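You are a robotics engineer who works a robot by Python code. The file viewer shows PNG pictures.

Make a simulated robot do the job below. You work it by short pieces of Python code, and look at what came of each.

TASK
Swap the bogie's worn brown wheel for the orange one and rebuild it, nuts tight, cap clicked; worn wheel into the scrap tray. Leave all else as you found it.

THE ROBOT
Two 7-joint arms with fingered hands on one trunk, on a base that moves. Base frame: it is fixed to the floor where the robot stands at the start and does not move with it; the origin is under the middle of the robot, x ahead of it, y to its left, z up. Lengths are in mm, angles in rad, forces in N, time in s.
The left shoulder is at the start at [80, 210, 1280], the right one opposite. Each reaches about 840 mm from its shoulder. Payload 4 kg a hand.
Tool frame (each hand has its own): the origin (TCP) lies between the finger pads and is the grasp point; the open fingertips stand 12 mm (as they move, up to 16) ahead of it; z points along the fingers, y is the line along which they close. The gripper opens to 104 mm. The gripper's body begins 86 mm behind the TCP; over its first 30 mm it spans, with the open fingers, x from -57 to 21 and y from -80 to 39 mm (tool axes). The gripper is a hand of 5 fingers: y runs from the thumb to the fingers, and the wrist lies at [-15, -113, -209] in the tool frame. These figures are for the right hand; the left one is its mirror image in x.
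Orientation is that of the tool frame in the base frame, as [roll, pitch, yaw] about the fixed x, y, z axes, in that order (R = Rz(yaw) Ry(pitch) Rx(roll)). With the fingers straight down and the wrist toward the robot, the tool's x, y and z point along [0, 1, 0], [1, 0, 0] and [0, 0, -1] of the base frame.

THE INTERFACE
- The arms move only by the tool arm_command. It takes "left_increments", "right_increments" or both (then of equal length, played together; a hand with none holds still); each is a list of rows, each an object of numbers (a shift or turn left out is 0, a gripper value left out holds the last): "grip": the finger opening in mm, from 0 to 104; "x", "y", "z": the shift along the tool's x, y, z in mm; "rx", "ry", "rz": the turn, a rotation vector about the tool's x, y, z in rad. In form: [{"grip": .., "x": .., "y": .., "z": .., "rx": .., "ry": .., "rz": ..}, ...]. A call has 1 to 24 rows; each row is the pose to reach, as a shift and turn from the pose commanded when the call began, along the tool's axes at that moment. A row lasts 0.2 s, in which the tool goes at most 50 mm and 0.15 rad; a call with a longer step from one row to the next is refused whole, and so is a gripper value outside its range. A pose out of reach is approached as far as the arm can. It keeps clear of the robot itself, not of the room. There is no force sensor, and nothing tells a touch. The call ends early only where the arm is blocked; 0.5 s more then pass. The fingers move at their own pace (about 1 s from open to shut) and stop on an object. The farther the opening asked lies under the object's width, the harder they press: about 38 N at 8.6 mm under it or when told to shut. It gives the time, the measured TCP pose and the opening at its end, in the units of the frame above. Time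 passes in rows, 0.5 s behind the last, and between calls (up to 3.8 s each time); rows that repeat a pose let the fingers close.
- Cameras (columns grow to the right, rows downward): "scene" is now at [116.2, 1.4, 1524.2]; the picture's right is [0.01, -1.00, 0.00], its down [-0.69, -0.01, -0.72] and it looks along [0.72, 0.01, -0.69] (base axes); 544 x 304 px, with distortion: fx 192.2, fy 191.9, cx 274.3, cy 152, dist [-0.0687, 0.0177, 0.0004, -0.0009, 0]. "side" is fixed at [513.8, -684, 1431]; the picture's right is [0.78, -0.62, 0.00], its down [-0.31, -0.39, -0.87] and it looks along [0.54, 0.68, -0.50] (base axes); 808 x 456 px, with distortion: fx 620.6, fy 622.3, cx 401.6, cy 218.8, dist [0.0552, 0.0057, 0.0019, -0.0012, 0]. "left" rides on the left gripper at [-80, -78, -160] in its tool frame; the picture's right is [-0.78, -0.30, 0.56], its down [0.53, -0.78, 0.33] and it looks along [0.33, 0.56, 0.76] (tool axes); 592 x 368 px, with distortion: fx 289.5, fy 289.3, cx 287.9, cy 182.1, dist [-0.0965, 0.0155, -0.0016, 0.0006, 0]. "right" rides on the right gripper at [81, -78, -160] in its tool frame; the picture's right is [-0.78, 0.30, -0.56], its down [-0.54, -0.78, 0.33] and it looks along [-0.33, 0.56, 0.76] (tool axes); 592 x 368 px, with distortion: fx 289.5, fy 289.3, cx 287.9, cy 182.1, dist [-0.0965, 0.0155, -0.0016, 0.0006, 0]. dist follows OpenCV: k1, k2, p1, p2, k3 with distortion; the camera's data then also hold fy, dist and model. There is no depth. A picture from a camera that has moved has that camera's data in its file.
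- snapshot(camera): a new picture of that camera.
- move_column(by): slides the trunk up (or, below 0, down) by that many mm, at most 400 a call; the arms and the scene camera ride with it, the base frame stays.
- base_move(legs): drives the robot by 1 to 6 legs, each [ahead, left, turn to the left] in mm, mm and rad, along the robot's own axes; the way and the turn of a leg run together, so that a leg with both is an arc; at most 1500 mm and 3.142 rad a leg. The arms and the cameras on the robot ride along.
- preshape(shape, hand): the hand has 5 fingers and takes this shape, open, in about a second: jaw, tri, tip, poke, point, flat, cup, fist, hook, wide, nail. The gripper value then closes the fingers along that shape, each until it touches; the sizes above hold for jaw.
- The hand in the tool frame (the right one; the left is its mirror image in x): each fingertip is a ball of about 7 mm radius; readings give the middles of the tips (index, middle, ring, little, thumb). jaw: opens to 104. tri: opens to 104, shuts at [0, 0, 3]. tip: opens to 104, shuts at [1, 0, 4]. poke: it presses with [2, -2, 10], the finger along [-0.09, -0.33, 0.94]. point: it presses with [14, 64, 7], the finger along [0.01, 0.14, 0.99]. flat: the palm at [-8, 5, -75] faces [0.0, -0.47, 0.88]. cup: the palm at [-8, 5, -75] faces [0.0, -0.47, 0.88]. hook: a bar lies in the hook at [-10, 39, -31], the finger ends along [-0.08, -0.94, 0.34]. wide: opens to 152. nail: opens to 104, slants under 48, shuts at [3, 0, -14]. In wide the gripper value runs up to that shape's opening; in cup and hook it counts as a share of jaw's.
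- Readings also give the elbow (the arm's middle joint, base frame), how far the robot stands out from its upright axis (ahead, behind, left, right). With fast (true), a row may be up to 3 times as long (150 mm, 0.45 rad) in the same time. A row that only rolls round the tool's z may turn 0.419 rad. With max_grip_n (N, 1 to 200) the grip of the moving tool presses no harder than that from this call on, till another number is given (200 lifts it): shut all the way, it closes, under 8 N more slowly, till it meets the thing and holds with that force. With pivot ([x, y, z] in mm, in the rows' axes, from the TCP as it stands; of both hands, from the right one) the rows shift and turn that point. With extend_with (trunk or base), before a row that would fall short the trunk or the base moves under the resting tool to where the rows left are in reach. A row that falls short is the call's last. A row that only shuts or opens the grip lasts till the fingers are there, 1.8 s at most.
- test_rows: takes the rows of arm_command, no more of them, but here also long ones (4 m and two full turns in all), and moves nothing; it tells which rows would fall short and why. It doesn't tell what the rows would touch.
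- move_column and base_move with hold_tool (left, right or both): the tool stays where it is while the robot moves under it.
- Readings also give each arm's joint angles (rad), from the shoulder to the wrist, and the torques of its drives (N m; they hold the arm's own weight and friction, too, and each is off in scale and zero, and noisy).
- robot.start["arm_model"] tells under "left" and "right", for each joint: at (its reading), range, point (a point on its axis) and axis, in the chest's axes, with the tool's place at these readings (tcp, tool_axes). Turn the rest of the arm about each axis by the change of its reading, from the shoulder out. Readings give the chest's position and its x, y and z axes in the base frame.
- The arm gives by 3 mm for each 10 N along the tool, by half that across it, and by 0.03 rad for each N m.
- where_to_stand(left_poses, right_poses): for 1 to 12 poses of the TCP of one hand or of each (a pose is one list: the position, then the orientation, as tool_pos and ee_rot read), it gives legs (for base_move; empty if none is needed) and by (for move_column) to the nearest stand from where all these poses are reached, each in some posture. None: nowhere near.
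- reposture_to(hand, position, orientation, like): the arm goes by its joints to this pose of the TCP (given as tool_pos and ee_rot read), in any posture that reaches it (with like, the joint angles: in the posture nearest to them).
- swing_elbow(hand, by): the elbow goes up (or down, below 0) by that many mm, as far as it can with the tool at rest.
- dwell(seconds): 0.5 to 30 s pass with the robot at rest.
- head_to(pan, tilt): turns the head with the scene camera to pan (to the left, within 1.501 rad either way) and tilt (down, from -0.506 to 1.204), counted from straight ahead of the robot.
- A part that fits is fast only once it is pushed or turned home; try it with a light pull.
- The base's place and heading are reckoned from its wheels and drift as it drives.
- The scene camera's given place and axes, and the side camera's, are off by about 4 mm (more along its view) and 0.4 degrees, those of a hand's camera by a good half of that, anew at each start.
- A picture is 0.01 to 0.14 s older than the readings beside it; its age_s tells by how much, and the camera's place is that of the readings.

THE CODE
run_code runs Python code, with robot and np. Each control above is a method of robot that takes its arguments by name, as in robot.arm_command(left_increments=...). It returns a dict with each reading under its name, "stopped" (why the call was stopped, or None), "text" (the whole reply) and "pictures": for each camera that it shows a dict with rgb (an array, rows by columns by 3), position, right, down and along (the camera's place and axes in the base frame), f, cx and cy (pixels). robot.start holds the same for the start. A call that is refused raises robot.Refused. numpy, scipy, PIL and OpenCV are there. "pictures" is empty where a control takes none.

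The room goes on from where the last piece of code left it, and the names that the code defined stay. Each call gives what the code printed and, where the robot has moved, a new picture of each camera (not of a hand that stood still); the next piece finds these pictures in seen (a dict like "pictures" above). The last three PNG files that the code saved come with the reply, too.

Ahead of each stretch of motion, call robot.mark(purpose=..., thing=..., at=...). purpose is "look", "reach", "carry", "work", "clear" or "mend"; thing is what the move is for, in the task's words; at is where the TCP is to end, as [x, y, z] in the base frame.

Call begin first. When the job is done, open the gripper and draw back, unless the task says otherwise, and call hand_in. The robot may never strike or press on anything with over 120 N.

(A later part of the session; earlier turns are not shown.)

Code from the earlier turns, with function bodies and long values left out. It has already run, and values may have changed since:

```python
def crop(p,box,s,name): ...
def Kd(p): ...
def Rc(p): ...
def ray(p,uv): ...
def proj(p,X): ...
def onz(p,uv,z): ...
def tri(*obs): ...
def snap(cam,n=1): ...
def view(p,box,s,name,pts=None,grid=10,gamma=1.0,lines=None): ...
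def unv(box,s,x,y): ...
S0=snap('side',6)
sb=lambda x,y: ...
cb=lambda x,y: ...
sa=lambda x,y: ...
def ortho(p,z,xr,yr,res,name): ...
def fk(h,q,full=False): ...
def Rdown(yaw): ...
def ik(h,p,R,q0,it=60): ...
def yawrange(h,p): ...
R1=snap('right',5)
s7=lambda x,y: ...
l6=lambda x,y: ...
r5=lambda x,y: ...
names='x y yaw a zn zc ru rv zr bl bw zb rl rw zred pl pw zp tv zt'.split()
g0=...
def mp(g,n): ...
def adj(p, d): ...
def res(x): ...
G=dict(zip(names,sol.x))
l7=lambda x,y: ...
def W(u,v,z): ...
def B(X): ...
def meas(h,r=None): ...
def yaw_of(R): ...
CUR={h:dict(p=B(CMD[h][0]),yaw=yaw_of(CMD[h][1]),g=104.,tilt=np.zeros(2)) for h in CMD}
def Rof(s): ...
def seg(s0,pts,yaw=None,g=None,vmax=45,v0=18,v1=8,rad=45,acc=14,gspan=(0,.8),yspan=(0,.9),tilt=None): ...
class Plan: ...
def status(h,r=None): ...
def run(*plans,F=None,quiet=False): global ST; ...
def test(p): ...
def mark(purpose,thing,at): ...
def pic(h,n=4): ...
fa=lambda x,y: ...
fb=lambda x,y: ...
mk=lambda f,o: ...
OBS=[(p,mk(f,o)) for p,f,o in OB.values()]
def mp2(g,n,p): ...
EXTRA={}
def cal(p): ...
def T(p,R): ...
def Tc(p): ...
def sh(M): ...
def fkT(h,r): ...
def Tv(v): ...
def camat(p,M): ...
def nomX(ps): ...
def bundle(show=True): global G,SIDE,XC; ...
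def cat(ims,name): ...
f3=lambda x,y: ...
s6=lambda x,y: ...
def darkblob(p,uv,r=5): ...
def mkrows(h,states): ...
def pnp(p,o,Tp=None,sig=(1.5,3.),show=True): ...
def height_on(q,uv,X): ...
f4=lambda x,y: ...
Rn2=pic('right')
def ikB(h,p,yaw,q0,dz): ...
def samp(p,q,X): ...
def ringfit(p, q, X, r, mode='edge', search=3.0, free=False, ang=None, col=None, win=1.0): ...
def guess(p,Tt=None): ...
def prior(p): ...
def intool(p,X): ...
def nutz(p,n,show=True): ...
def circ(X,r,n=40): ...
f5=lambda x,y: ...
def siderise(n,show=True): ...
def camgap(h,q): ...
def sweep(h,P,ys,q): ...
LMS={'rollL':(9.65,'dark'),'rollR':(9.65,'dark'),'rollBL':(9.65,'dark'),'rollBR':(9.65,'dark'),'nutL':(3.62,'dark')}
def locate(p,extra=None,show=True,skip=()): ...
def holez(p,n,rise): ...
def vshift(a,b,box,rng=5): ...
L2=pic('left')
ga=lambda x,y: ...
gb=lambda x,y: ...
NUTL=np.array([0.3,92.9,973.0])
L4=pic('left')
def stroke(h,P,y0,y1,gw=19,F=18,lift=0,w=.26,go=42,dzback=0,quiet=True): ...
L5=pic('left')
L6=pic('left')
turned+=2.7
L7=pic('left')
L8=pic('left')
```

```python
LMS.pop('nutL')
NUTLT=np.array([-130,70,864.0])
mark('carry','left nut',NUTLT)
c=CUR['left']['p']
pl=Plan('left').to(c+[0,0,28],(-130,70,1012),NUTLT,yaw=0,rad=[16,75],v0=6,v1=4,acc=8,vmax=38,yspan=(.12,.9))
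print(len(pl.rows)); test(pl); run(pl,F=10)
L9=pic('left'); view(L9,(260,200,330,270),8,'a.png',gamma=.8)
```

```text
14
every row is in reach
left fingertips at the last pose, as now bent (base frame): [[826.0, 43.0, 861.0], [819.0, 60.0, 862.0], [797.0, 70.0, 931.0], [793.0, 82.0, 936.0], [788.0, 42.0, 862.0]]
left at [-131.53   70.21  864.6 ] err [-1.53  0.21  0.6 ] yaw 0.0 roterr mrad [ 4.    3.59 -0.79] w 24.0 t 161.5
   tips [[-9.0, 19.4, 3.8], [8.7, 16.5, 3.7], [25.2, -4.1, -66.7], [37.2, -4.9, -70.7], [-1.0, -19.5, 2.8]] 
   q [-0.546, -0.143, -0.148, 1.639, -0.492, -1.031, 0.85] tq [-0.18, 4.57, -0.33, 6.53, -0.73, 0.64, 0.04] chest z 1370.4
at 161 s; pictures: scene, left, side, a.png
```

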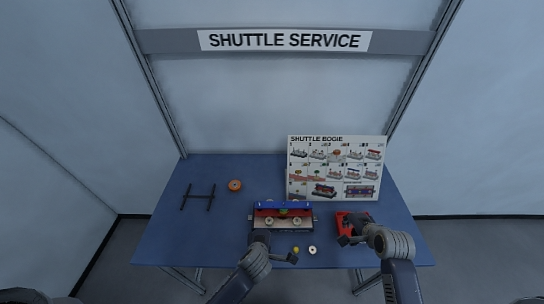

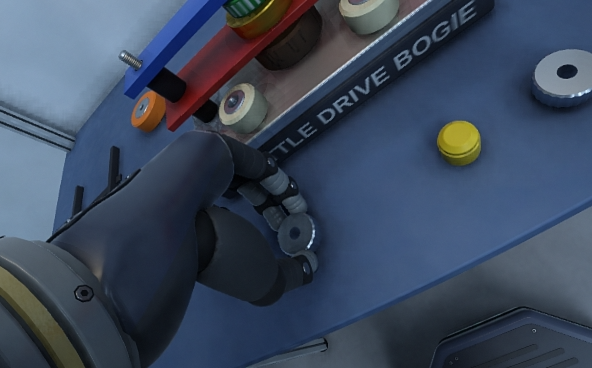

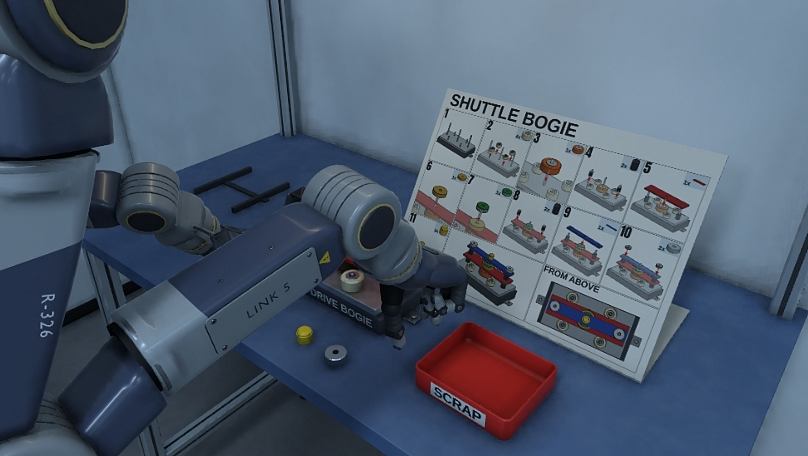

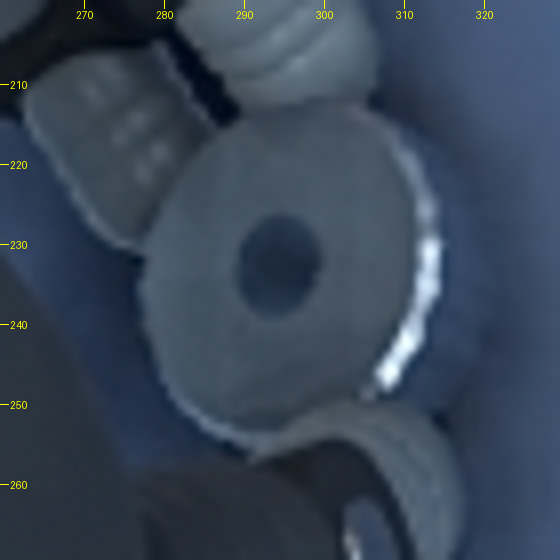

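```python
def GW(u,v,z):
    c,s=np.cos(G['yaw']),np.sin(G['yaw']); return np.array([G['x']+c*u-s*v,G['y']+s*u+c*v,z],float)
def GB(X):
    c,s=np.cos(G['yaw']),np.sin(G['yaw']); dx,dy=X[0]-G['x'],X[1]-G['y']; return np.array([c*dx+s*dy,-s*dx+c*dy,X[2]])
SA=camat(S0,SIDE); S0['fit']=SA
def stack(p,cs,s=7,half=42,name=None,zc=935,extra=[]):
    q=p['fit']; u,v=proj(q,GW(0,0,zc))[0].astype(int)
    return view(p,(u-half,v-half,u+half,v+half),s,name,gamma=.7,lines=[proj(q,circ(GW(0,0,z),r_)) for r_,z in cs]+extra)
cs=[(24,925.4),(24,935.4),(18,937.5),(18,948)]
cat([stack(R1,cs),stack(S0,cs,s=10,half=29)],'a.png'); cat([stack(L2,cs),stack(Rn2,cs)],'b.png')
view(L9,(110,0,350,140),5,'c.png',gamma=.7)
```

```text
at 161 s; pictures: a.png, b.png, c.png
```

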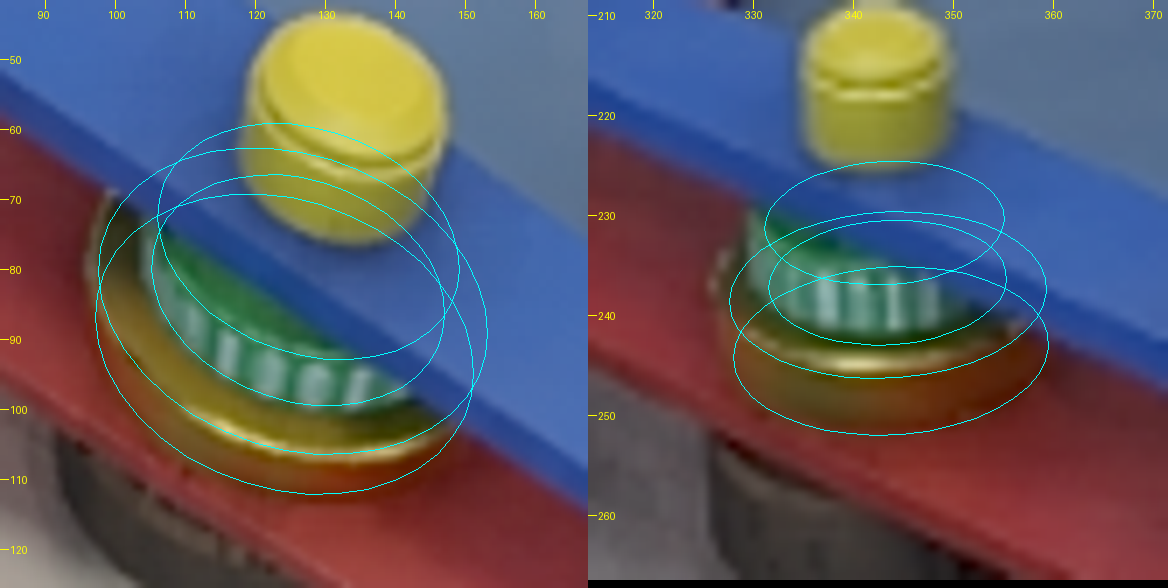

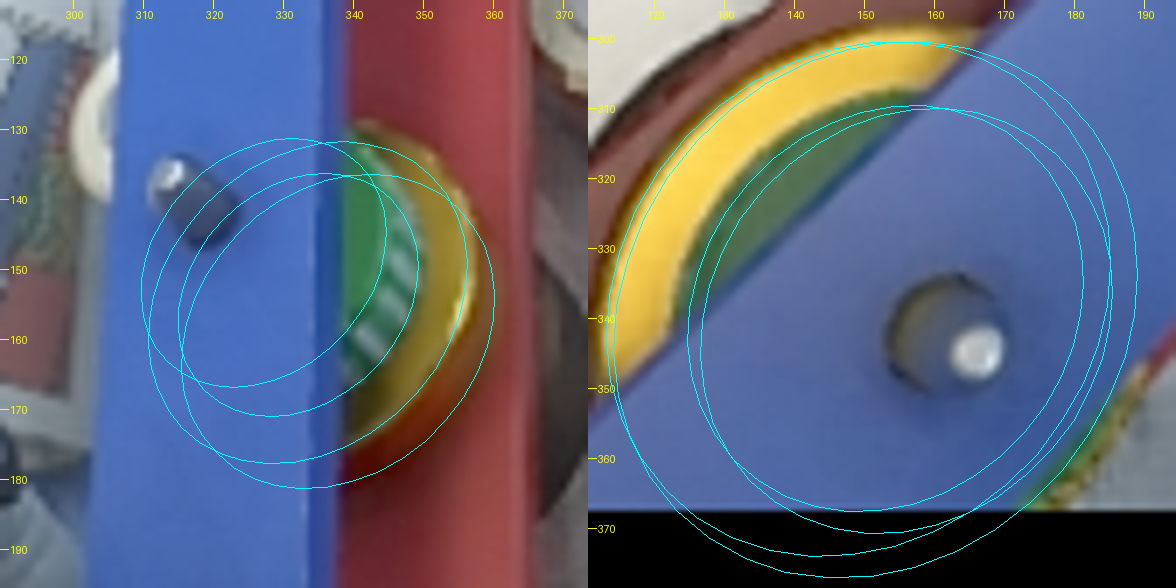

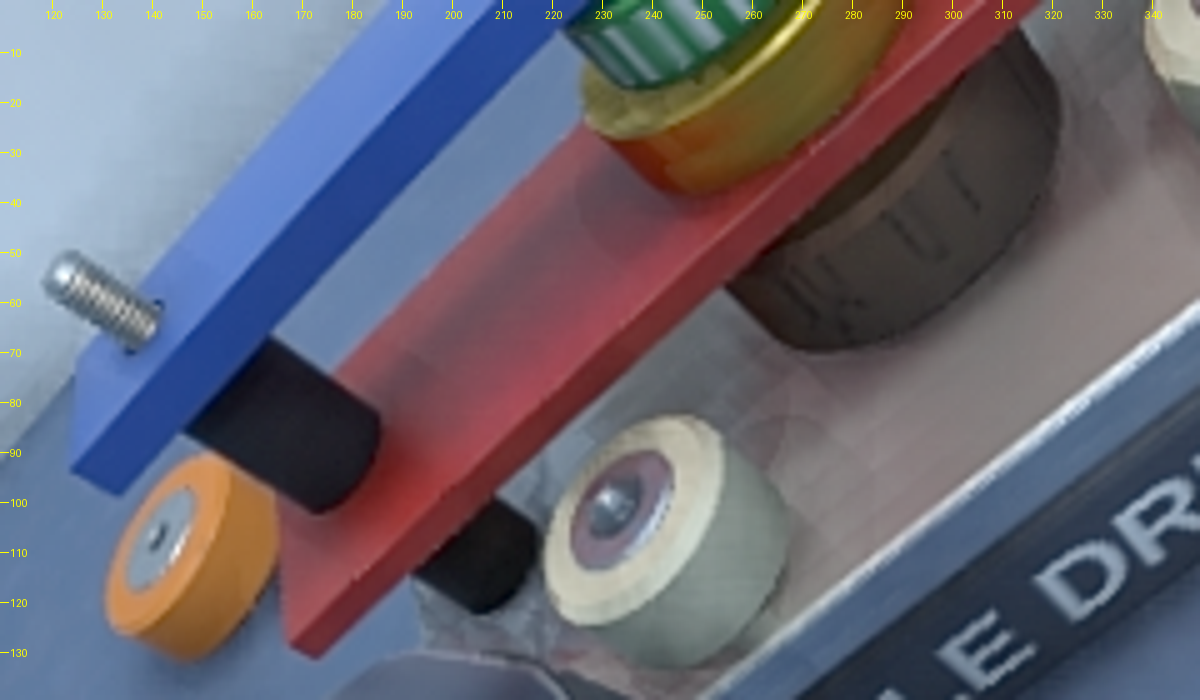

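```python
mark('clear','left nut',NUTLT+[0,0,50])
run(Plan('left').grip(44),quiet=True); L10=pic('left')
mark('reach','blue plate',(0.3,1,990))
run(Plan('left').to(NUTLT+[0,0,160],(0.3,1,1010),(0.3,1,990),g=52,rad=[95,18],v0=12))
L11=pic('left'); locate(L11); print('axle in tool',intool(L11,GW(0,0,G['zb'])))
cat([view(L9,(260,200,330,270),8,None,gamma=.8),view(L10,(260,200,330,270),8,None,gamma=.8)],'a.png')
view(L11,(230,120,500,340),5,'b.png',gamma=.8)
```

```text
left at [ -1.69  -0.24 990.8 ] err [-1.99 -1.24  0.8 ] yaw 0.0 roterr mrad [4.   3.59 0.21] w 50.5 t 165.5
   tips [[-9.3, 32.8, 4.7], [9.2, 32.9, 3.5], [25.1, -6.8, -56.0], [36.0, -7.4, -61.5], [0.3, -34.6, 3.0]] 
   q [-0.522, 0.424, -0.145, 1.471, -0.335, -1.381, 0.656] tq [0.31, 10.03, 0.17, 6.26, -0.59, 0.72, 0.06] chest z 1369.9
pnp tool at [ -1.74  -0.71 990.93] res px {'rollL': [0.0, 0.2], 'rollR': [-0.0, -0.3]}
axle in tool [ 1.38 -1.4  30.45]
at 165 s; pictures: scene, left, side, a.png, b.png
```

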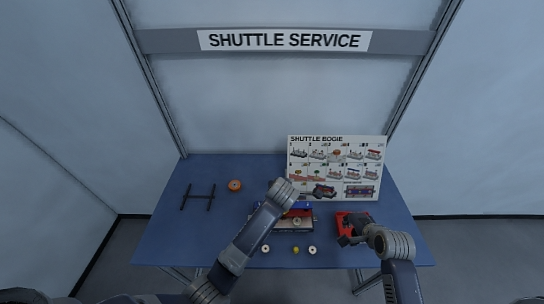

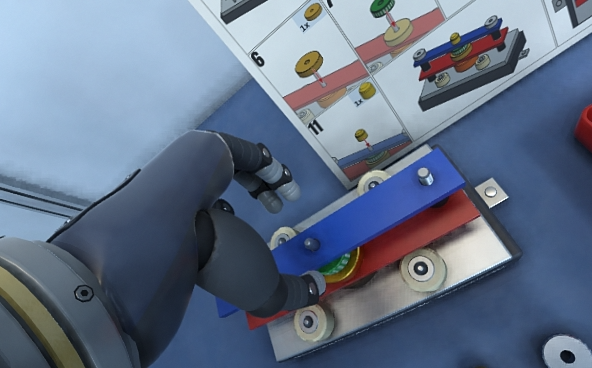

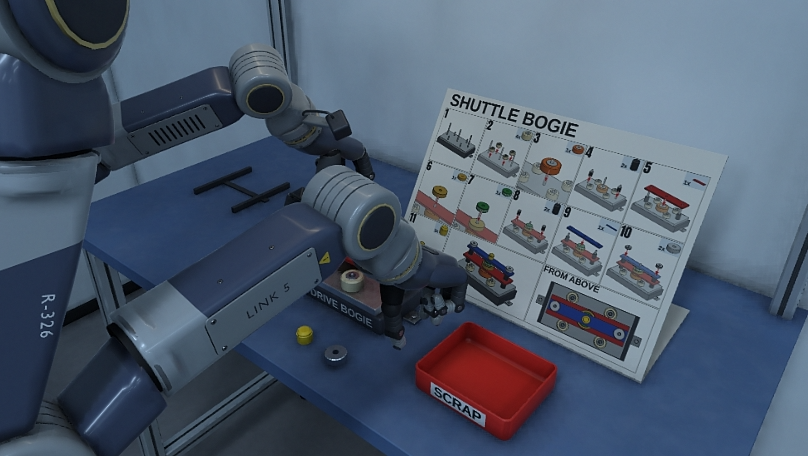

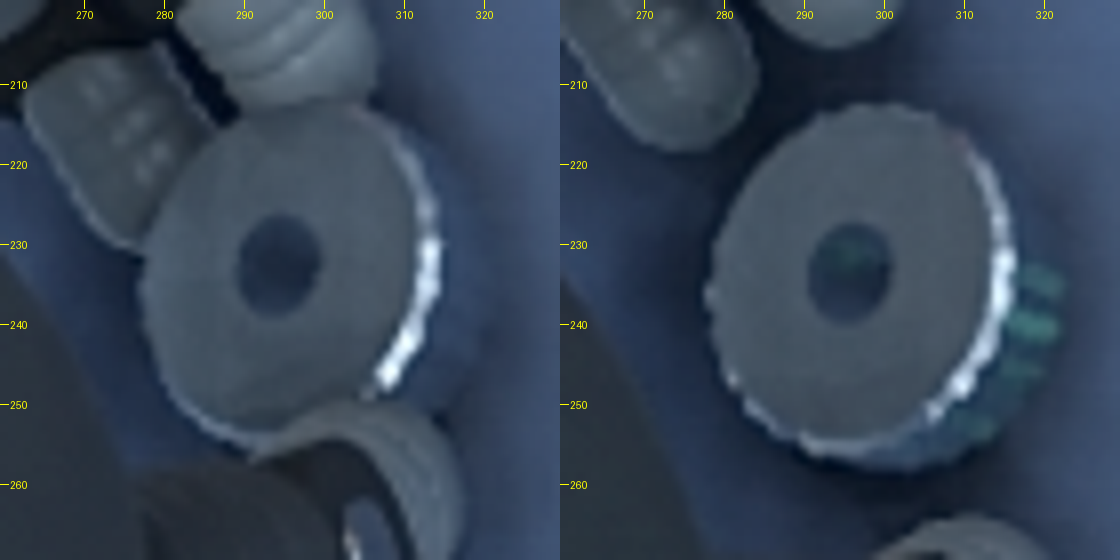

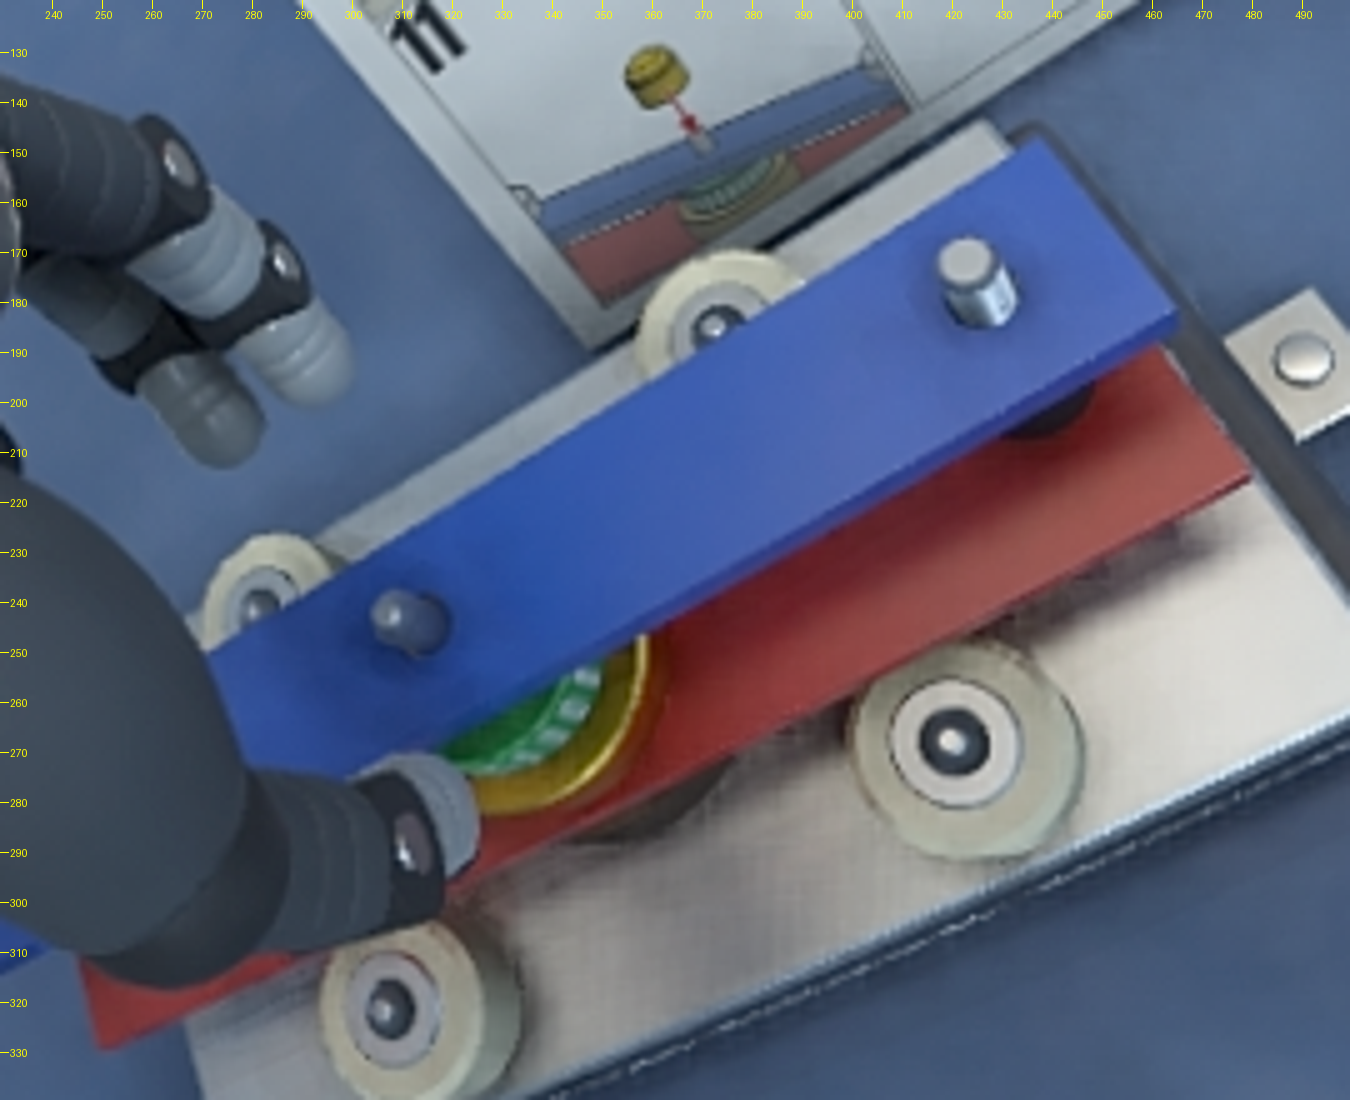

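```python
view(L4,(225,15,415,135),7,'a.png',gamma=.7)
view(S0,(185,160,300,220),11,'b.png',gamma=.6)
view(L4,(300,175,560,368),5,'c.png',gamma=.8)
```

```text
at 165 s; pictures: a.png, b.png, c.png
```

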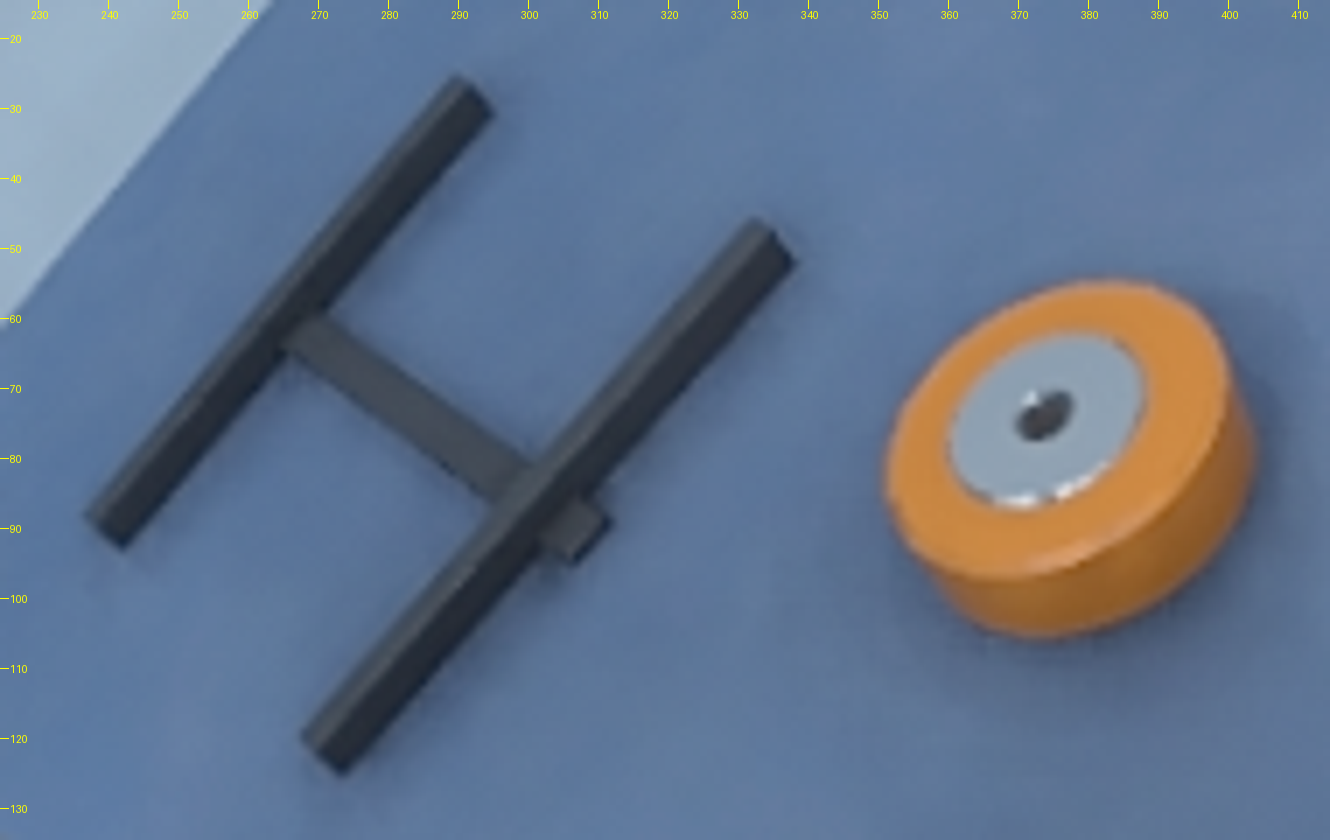

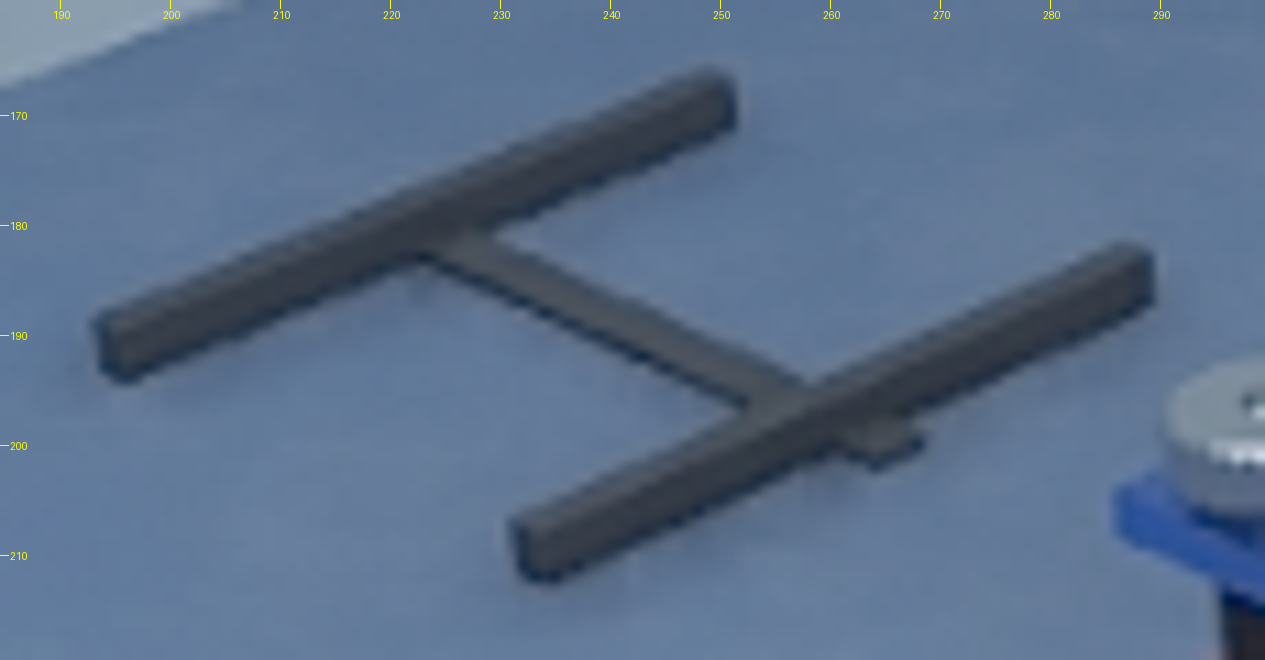

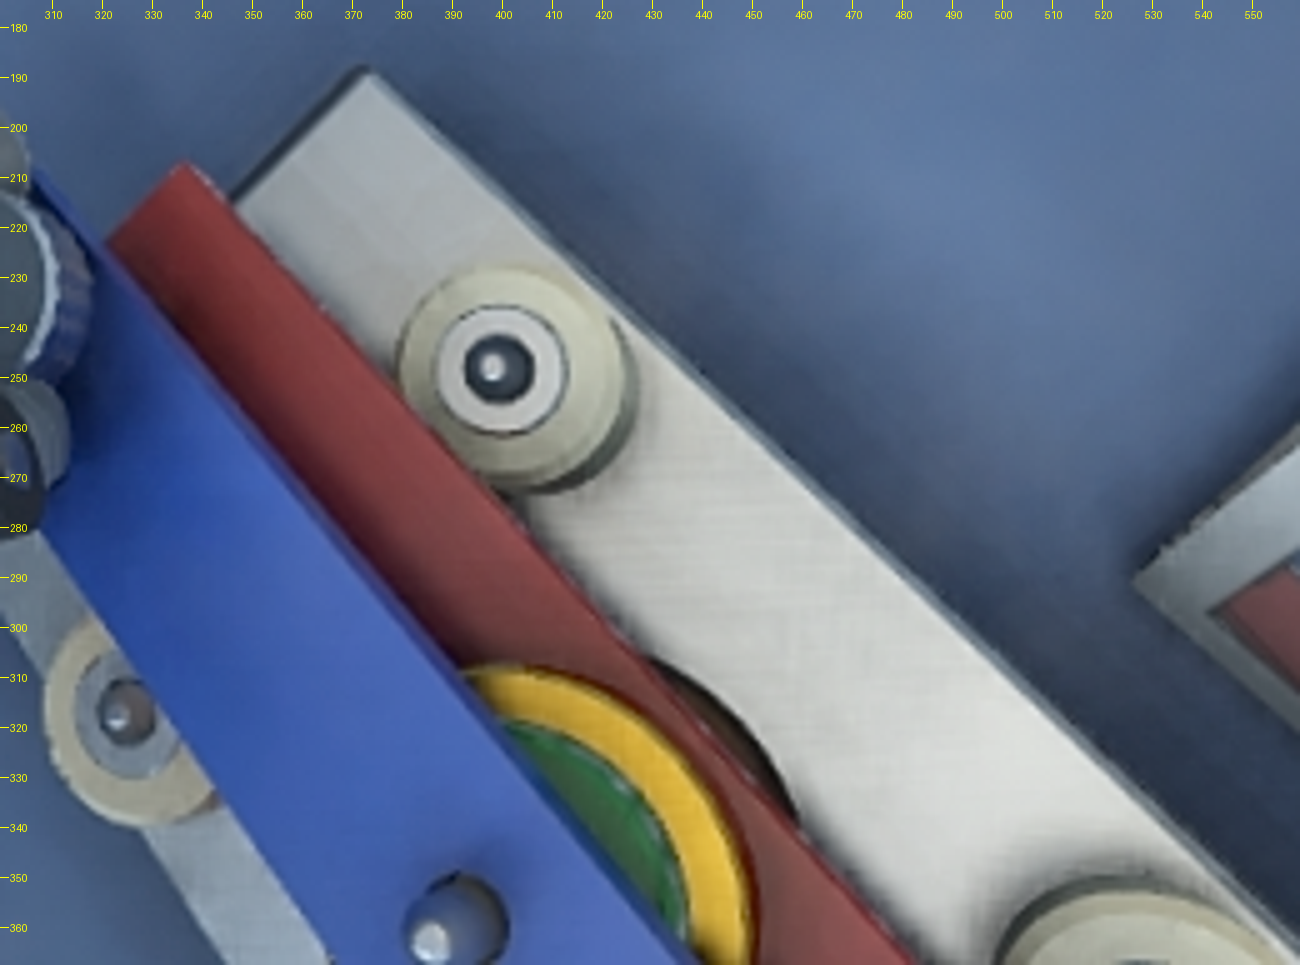

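```python
ha=lambda x,y:unv((225,15),7,x,y); hb=lambda x,y:unv((185,160),11,x,y); hc=lambda x,y:unv((300,175),5,x,y); hd=lambda x,y:unv((230,120),5,x,y)
for n,x in dict(Hu=100,Hv=385,Hl=70,Hg=60,Hz=861,Tz=851,Hw=3.5,Hy=0.).items(): names.append(n); g0[n]=x
for a,su in (('F',-1),('B',1)):
    for b,sv in (('far',1),('near',-1)):
        EXTRA['H'+a+b]=(lambda su,sv:(lambda g:(g['Hu']+su*g['Hl']-g['Hy']*1e-3*sv*g['Hg'],g['Hv']+sv*g['Hg']+g['Hy']*1e-3*su*g['Hl'],g['Hz'])))(su,sv)
        EXTRA['h'+a+b]=(lambda su,sv:(lambda g:(g['Hu']+su*g['Hl']-g['Hy']*1e-3*sv*g['Hg'],g['Hv']+sv*g['Hg']-g['Hw']+g['Hy']*1e-3*su*g['Hl'],g['Tz'])))(su,sv)
OBS[0][1].update(mk(hb,dict(HFfar=(105,323),HBfar=(722,71),HFnear=(521,523),HBnear=(1138,247),hFfar=(124,385),hBfar=(737,127),hFnear=(541,586),hBnear=(1154,302))))
OBS[1][1].update(mk(l7,dict(HFnear=(657,935),HBnear=(457,457))))
o={k:v for k,v in L4['lm'].items() if k!='nutL'}
o.update(mk(ha,dict(HFfar=(93,518),HBfar=(463,80),HFnear=(311,738),HBnear=(762,223),hFfar=(124,549),hBfar=(495,113),hFnear=(343,777),hBnear=(798,263),orange=(1044,416)))); o.update(mk(hc,dict(pBL=(369,70),rBL=(185,162))))
OBS.append((L4,o))
OBS.append((L11,{**L11['lm'],**mk(hd,dict(nutR=(968,260),tabR=(1304,358),pBR=(986,121),rFR=(1251,475),rFL=(103,1049),tip0=(308,361),tip1=(220,422),tip4=(422,810)))}))
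bundle()
for p in (L2,L4,L11): print(B(p['Tt'][:3,3]),'prior',B(prior(p)[:3,3]))
print('axle in tool',intool(L11,GW(0,0,G['zb'])))
print('H centre',B(GW(G['Hu'],G['Hv'],G['Hz'])),'orange',B(mp2(G,'orange',None)))
```

```text
x=946.18±0.2 y=6.69±0.2 yaw=0.22±0.0 a=92.03±0.2 zn=975.64±0.5 zc=980.46±0.6 ru=39.93±0.1 rv=53.87±0.1 zr=912.54±0.5 bl=109.95±0.2 bw=15.25±0.1 zb=960.30±0.5 rl=109.76±0.2 rw=27.64±0.1 zred=925.05±0.6 pl=113.99±0.2 pw=58.93±0.1 zp=891.04±0.6 tv=136.93±0.3 zt=856.54±0.7 capTu=-132.13±0.3 capTv=-46.76±0.2 capTz=868.27±0.6 orangeu=156.90±0.6 orangev=223.21±0.6 orangez=873.53±1.0 Hu=100.29±0.5 Hv=385.21±1.0 Hl=69.46±0.2 Hg=59.90±0.3 Hz=860.82±1.0 Tz=849.84±1.1 Hw=3.10±0.8 Hy=-0.50±2.7
centre in B [-3.32  0.83  0.  ] yaw rel mrad -1.7161821456947446 1.441429935636837
[[-2.26 -4.16  5.06 -2.05 -3.21 -4.  ]
 [-1.61  0.24 -3.2   2.39  5.19  4.15]
 [ 0.36 -0.38 -3.95 -2.48 -0.01  0.52]]
[{}, {}, {}, {'bBL': (-1.2, -0.1), 'cap': (-0.3, -0.8), 'tip0': (-0.5, 1.1), 'tip4': (0.6, 2.3)}, {'tip1': (2.0, -1.5)}, {}, {'pFR': (0.9, 0.3), 'bFR': (1.5, -1.4), 'capT': (0.3, 0.9)}, {}, {}, {}, {'bFL': (-0.9, -0.1), 'tip0': (-0.7, -1.2), 'tip1': (-0.1, -1.2), 'tip4': (-0.9, 2.7), 'bFR': (1.9, -0.2)}, {}, {}, {'rFR': (0.1, -0.8), 'tip0': (2.2, -0.2), 'tip4': (-0.4, 2.6)}]
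[ -7.79  90.65 998.92] prior [ -7.55  91.8  999.24]
[ -3.01  91.52 973.94] prior [ -3.07  91.32 974.37]
[ -1.52  -0.47 991.46] prior [ -2.13  -0.16 990.66]
axle in tool [ 1.17 -1.69 31.17]
H centre [ 97.63 385.87 860.82] orange [153.96 223.77 873.53]
at 165 s; pictures: none, as the robot has not moved
```

```python
BLUE=np.array([-0.9,2.2,960.3])
mark('reach','blue plate',BLUE)
run(Plan('left').to(BLUE+[0,0,14],BLUE,g=46,vmax=14,v0=12,v1=5,rad=8).grip(23),F=16)
Lb0=pic('left'); locate(Lb0); print('axle in tool',intool(Lb0,GW(0,0,G['zb'])))
view(Lb0,(230,110,510,340),5,'a.png',gamma=.8)
```

```text
left at [ -2.83   2.47 962.6 ] err [-1.93  0.27  2.3 ] yaw 0.0 roterr mrad [4.   1.59 0.21] w 25.1 t 167.8
   tips [[-9.0, 20.3, 4.5], [8.5, 20.0, 4.1], [24.7, -6.3, -61.5], [35.1, -7.7, -65.8], [-0.3, -19.9, 3.0]] 
   q [-0.518, 0.382, -0.147, 1.421, -0.347, -1.293, 0.686] tq [-0.25, 10.22, -0.16, 6.22, -0.34, 0.42, -0.02] chest z 1370.0
pnp tool at [ -3.15   1.77 961.05] res px {'rollL': [0.2, 0.0], 'rollR': [-0.2, 0.0]}
axle in tool [-0.94 -0.17  0.75]
at 168 s; pictures: scene, left, side, a.png
```

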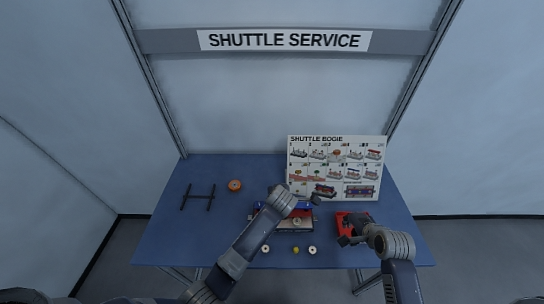

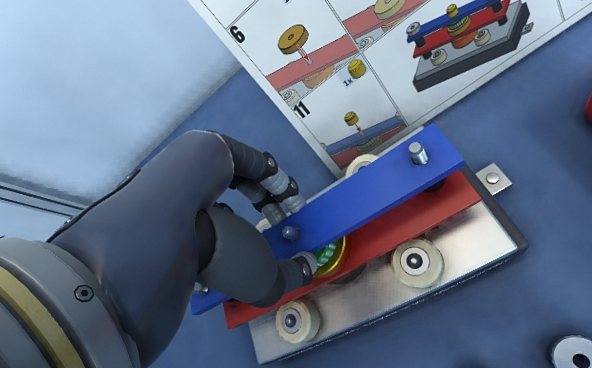

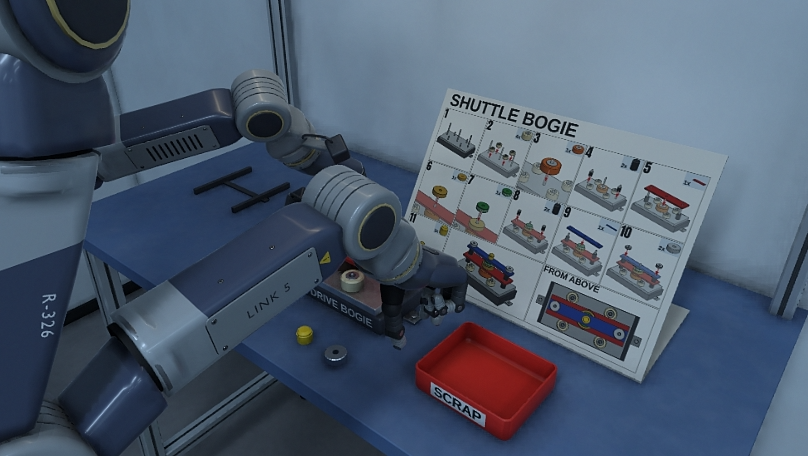

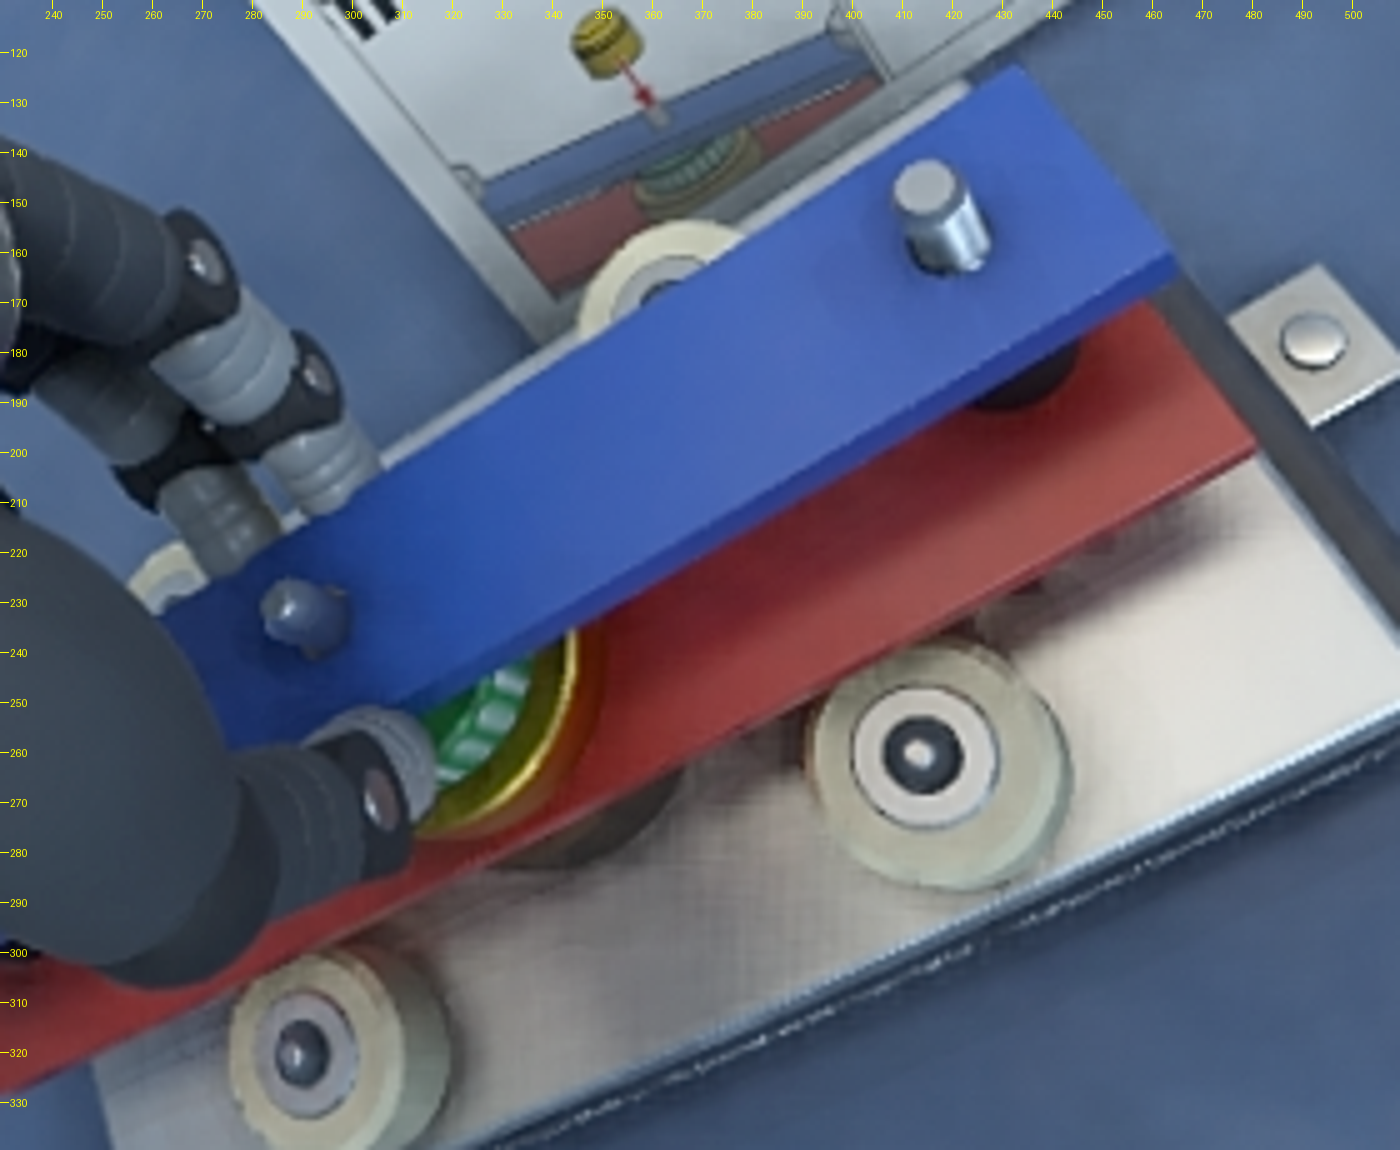

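```python
BLUET=np.array([147.5,386.5,0.])
mark('carry','blue plate',BLUE+[0,0,36])
run(Plan('left').to(BLUE+[0,0,36],vmax=8,v0=4,v1=8,acc=2))
Lb1=pic('left'); locate(Lb1)
view(Lb1,(230,110,510,340),5,'a.png',gamma=.8)
```

```text
left at [ -2.59   2.62 997.3 ] err [-1.69  0.42  1.  ] yaw 0.0 roterr mrad [2.   1.59 0.21] w 26.2 t 169.5
   tips [[-9.3, 18.9, 3.8], [8.9, 18.4, 4.0], [25.3, -3.5, -65.9], [36.2, -6.3, -69.8], [-0.7, -20.4, 3.3]] 
   q [-0.518, 0.424, -0.143, 1.492, -0.333, -1.396, 0.646] tq [0.38, 11.19, 0.37, 6.33, -0.52, 0.66, 0.0] chest z 1369.9
pnp tool at [ -3.03   1.95 995.87] res px {'rollL': [0.4, 0.0], 'rollR': [-0.2, 0.0]}
at 169 s; pictures: scene, left, side, a.png
```

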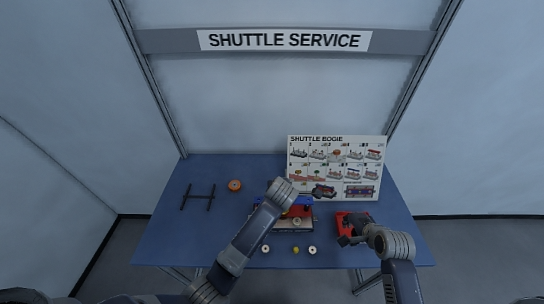

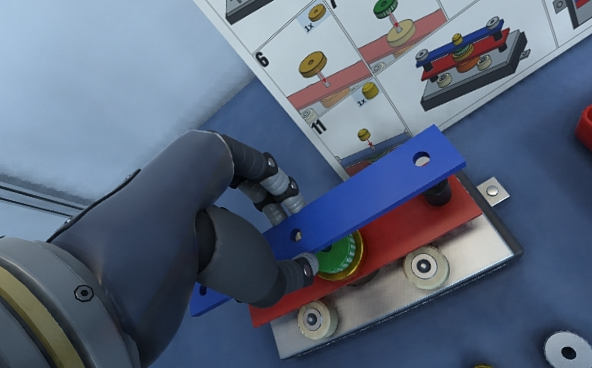

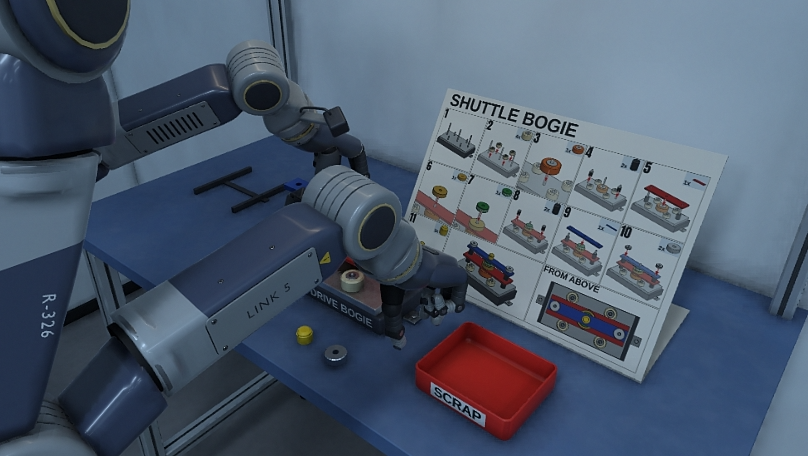

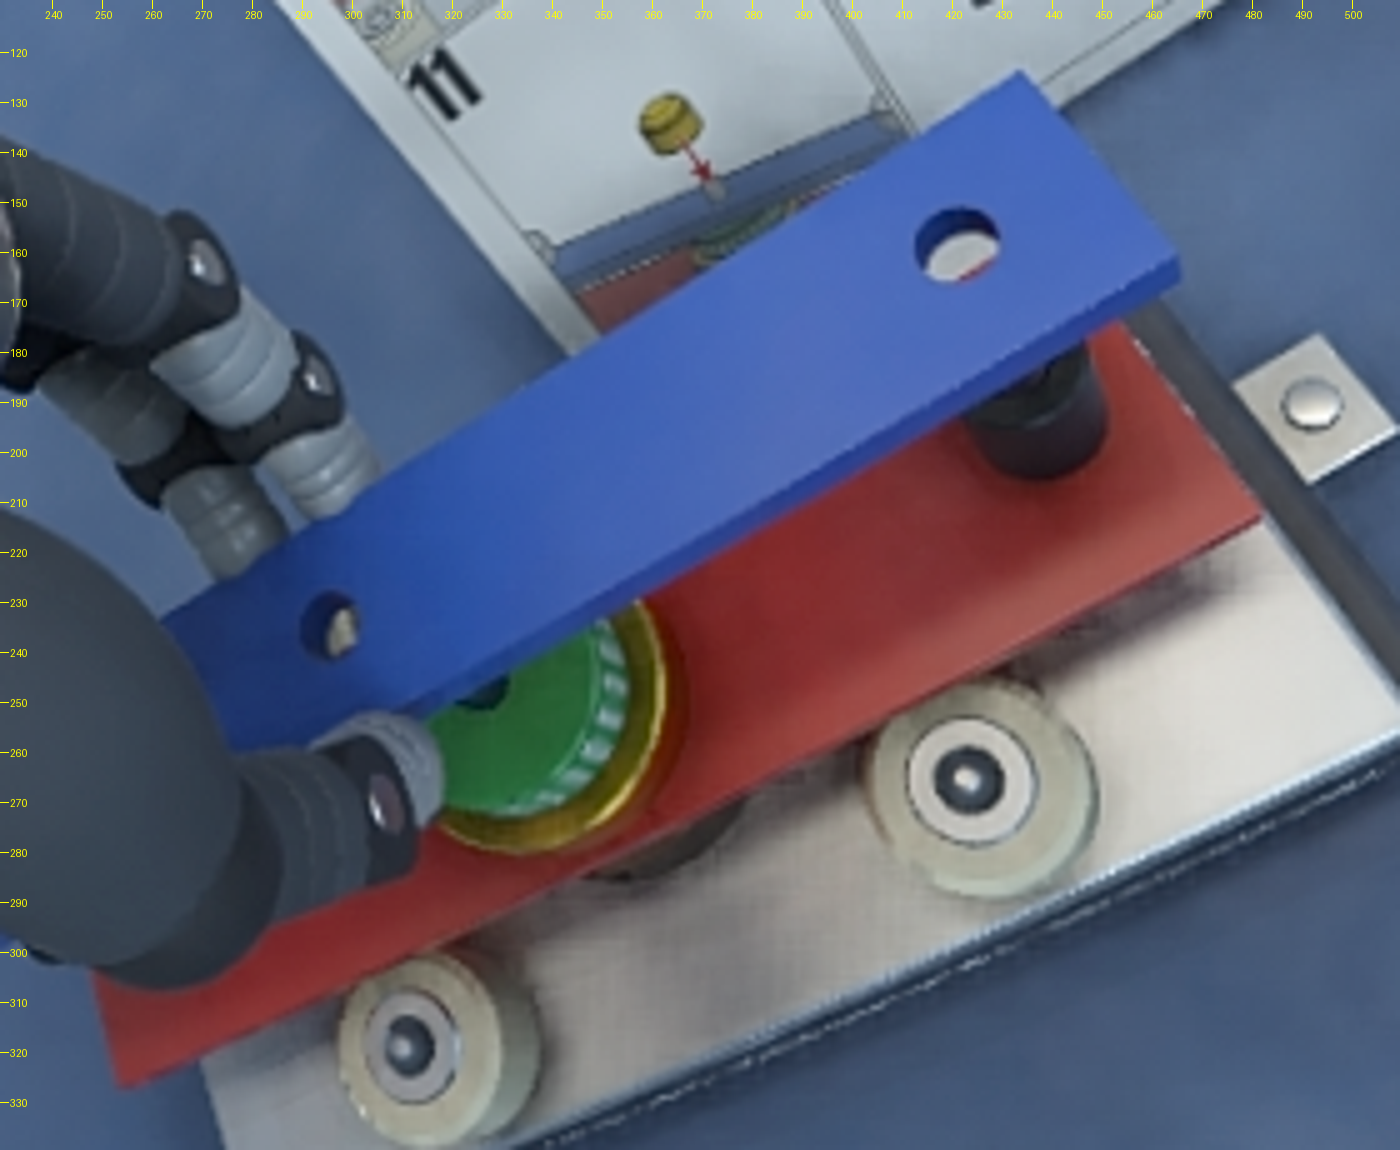

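```python
BLUET=np.array([147.5,386.5,869.3])
mark('carry','blue plate',BLUET)
pl=Plan('left').to((15,170,1002),(147.5,386.5,995),BLUET,rad=[80,80],v0=10,v1=4,acc=9,vmax=42)
print(len(pl.rows)); test(pl); run(pl)
Lb2=pic('left'); view(Lb2,(170,100,510,350),4,'a.png',gamma=.7)
S_=pic('side'); view(S_,(180,130,320,220),8,'b.png',gamma=.6)
```

```text
17
every row is in reach
left fingertips at the last pose, as now bent (base frame): [[1029.0, 411.0, 866.0], [1025.0, 428.0, 866.0], [999.0, 439.0, 936.0], [995.0, 451.0, 940.0], [988.0, 410.0, 867.0]]
left at [146.53 385.43 869.1 ] err [-0.97 -1.07 -0.2 ] yaw 0.0 roterr mrad [2.   1.59 0.21] w 25.9 t 173.5
   tips [[-9.3, 18.9, 3.8], [9.0, 19.1, 4.2], [25.3, -3.5, -65.9], [36.2, -6.3, -69.8], [0.1, -20.9, 2.3]] 
   q [0.278, 0.73, 0.19, 0.606, 0.202, -0.744, -0.557] tq [-0.49, 13.35, -0.57, 6.49, 0.3, 0.48, 0.05] chest z 1371.5
at 174 s; pictures: scene, left, side, a.png, b.png
```

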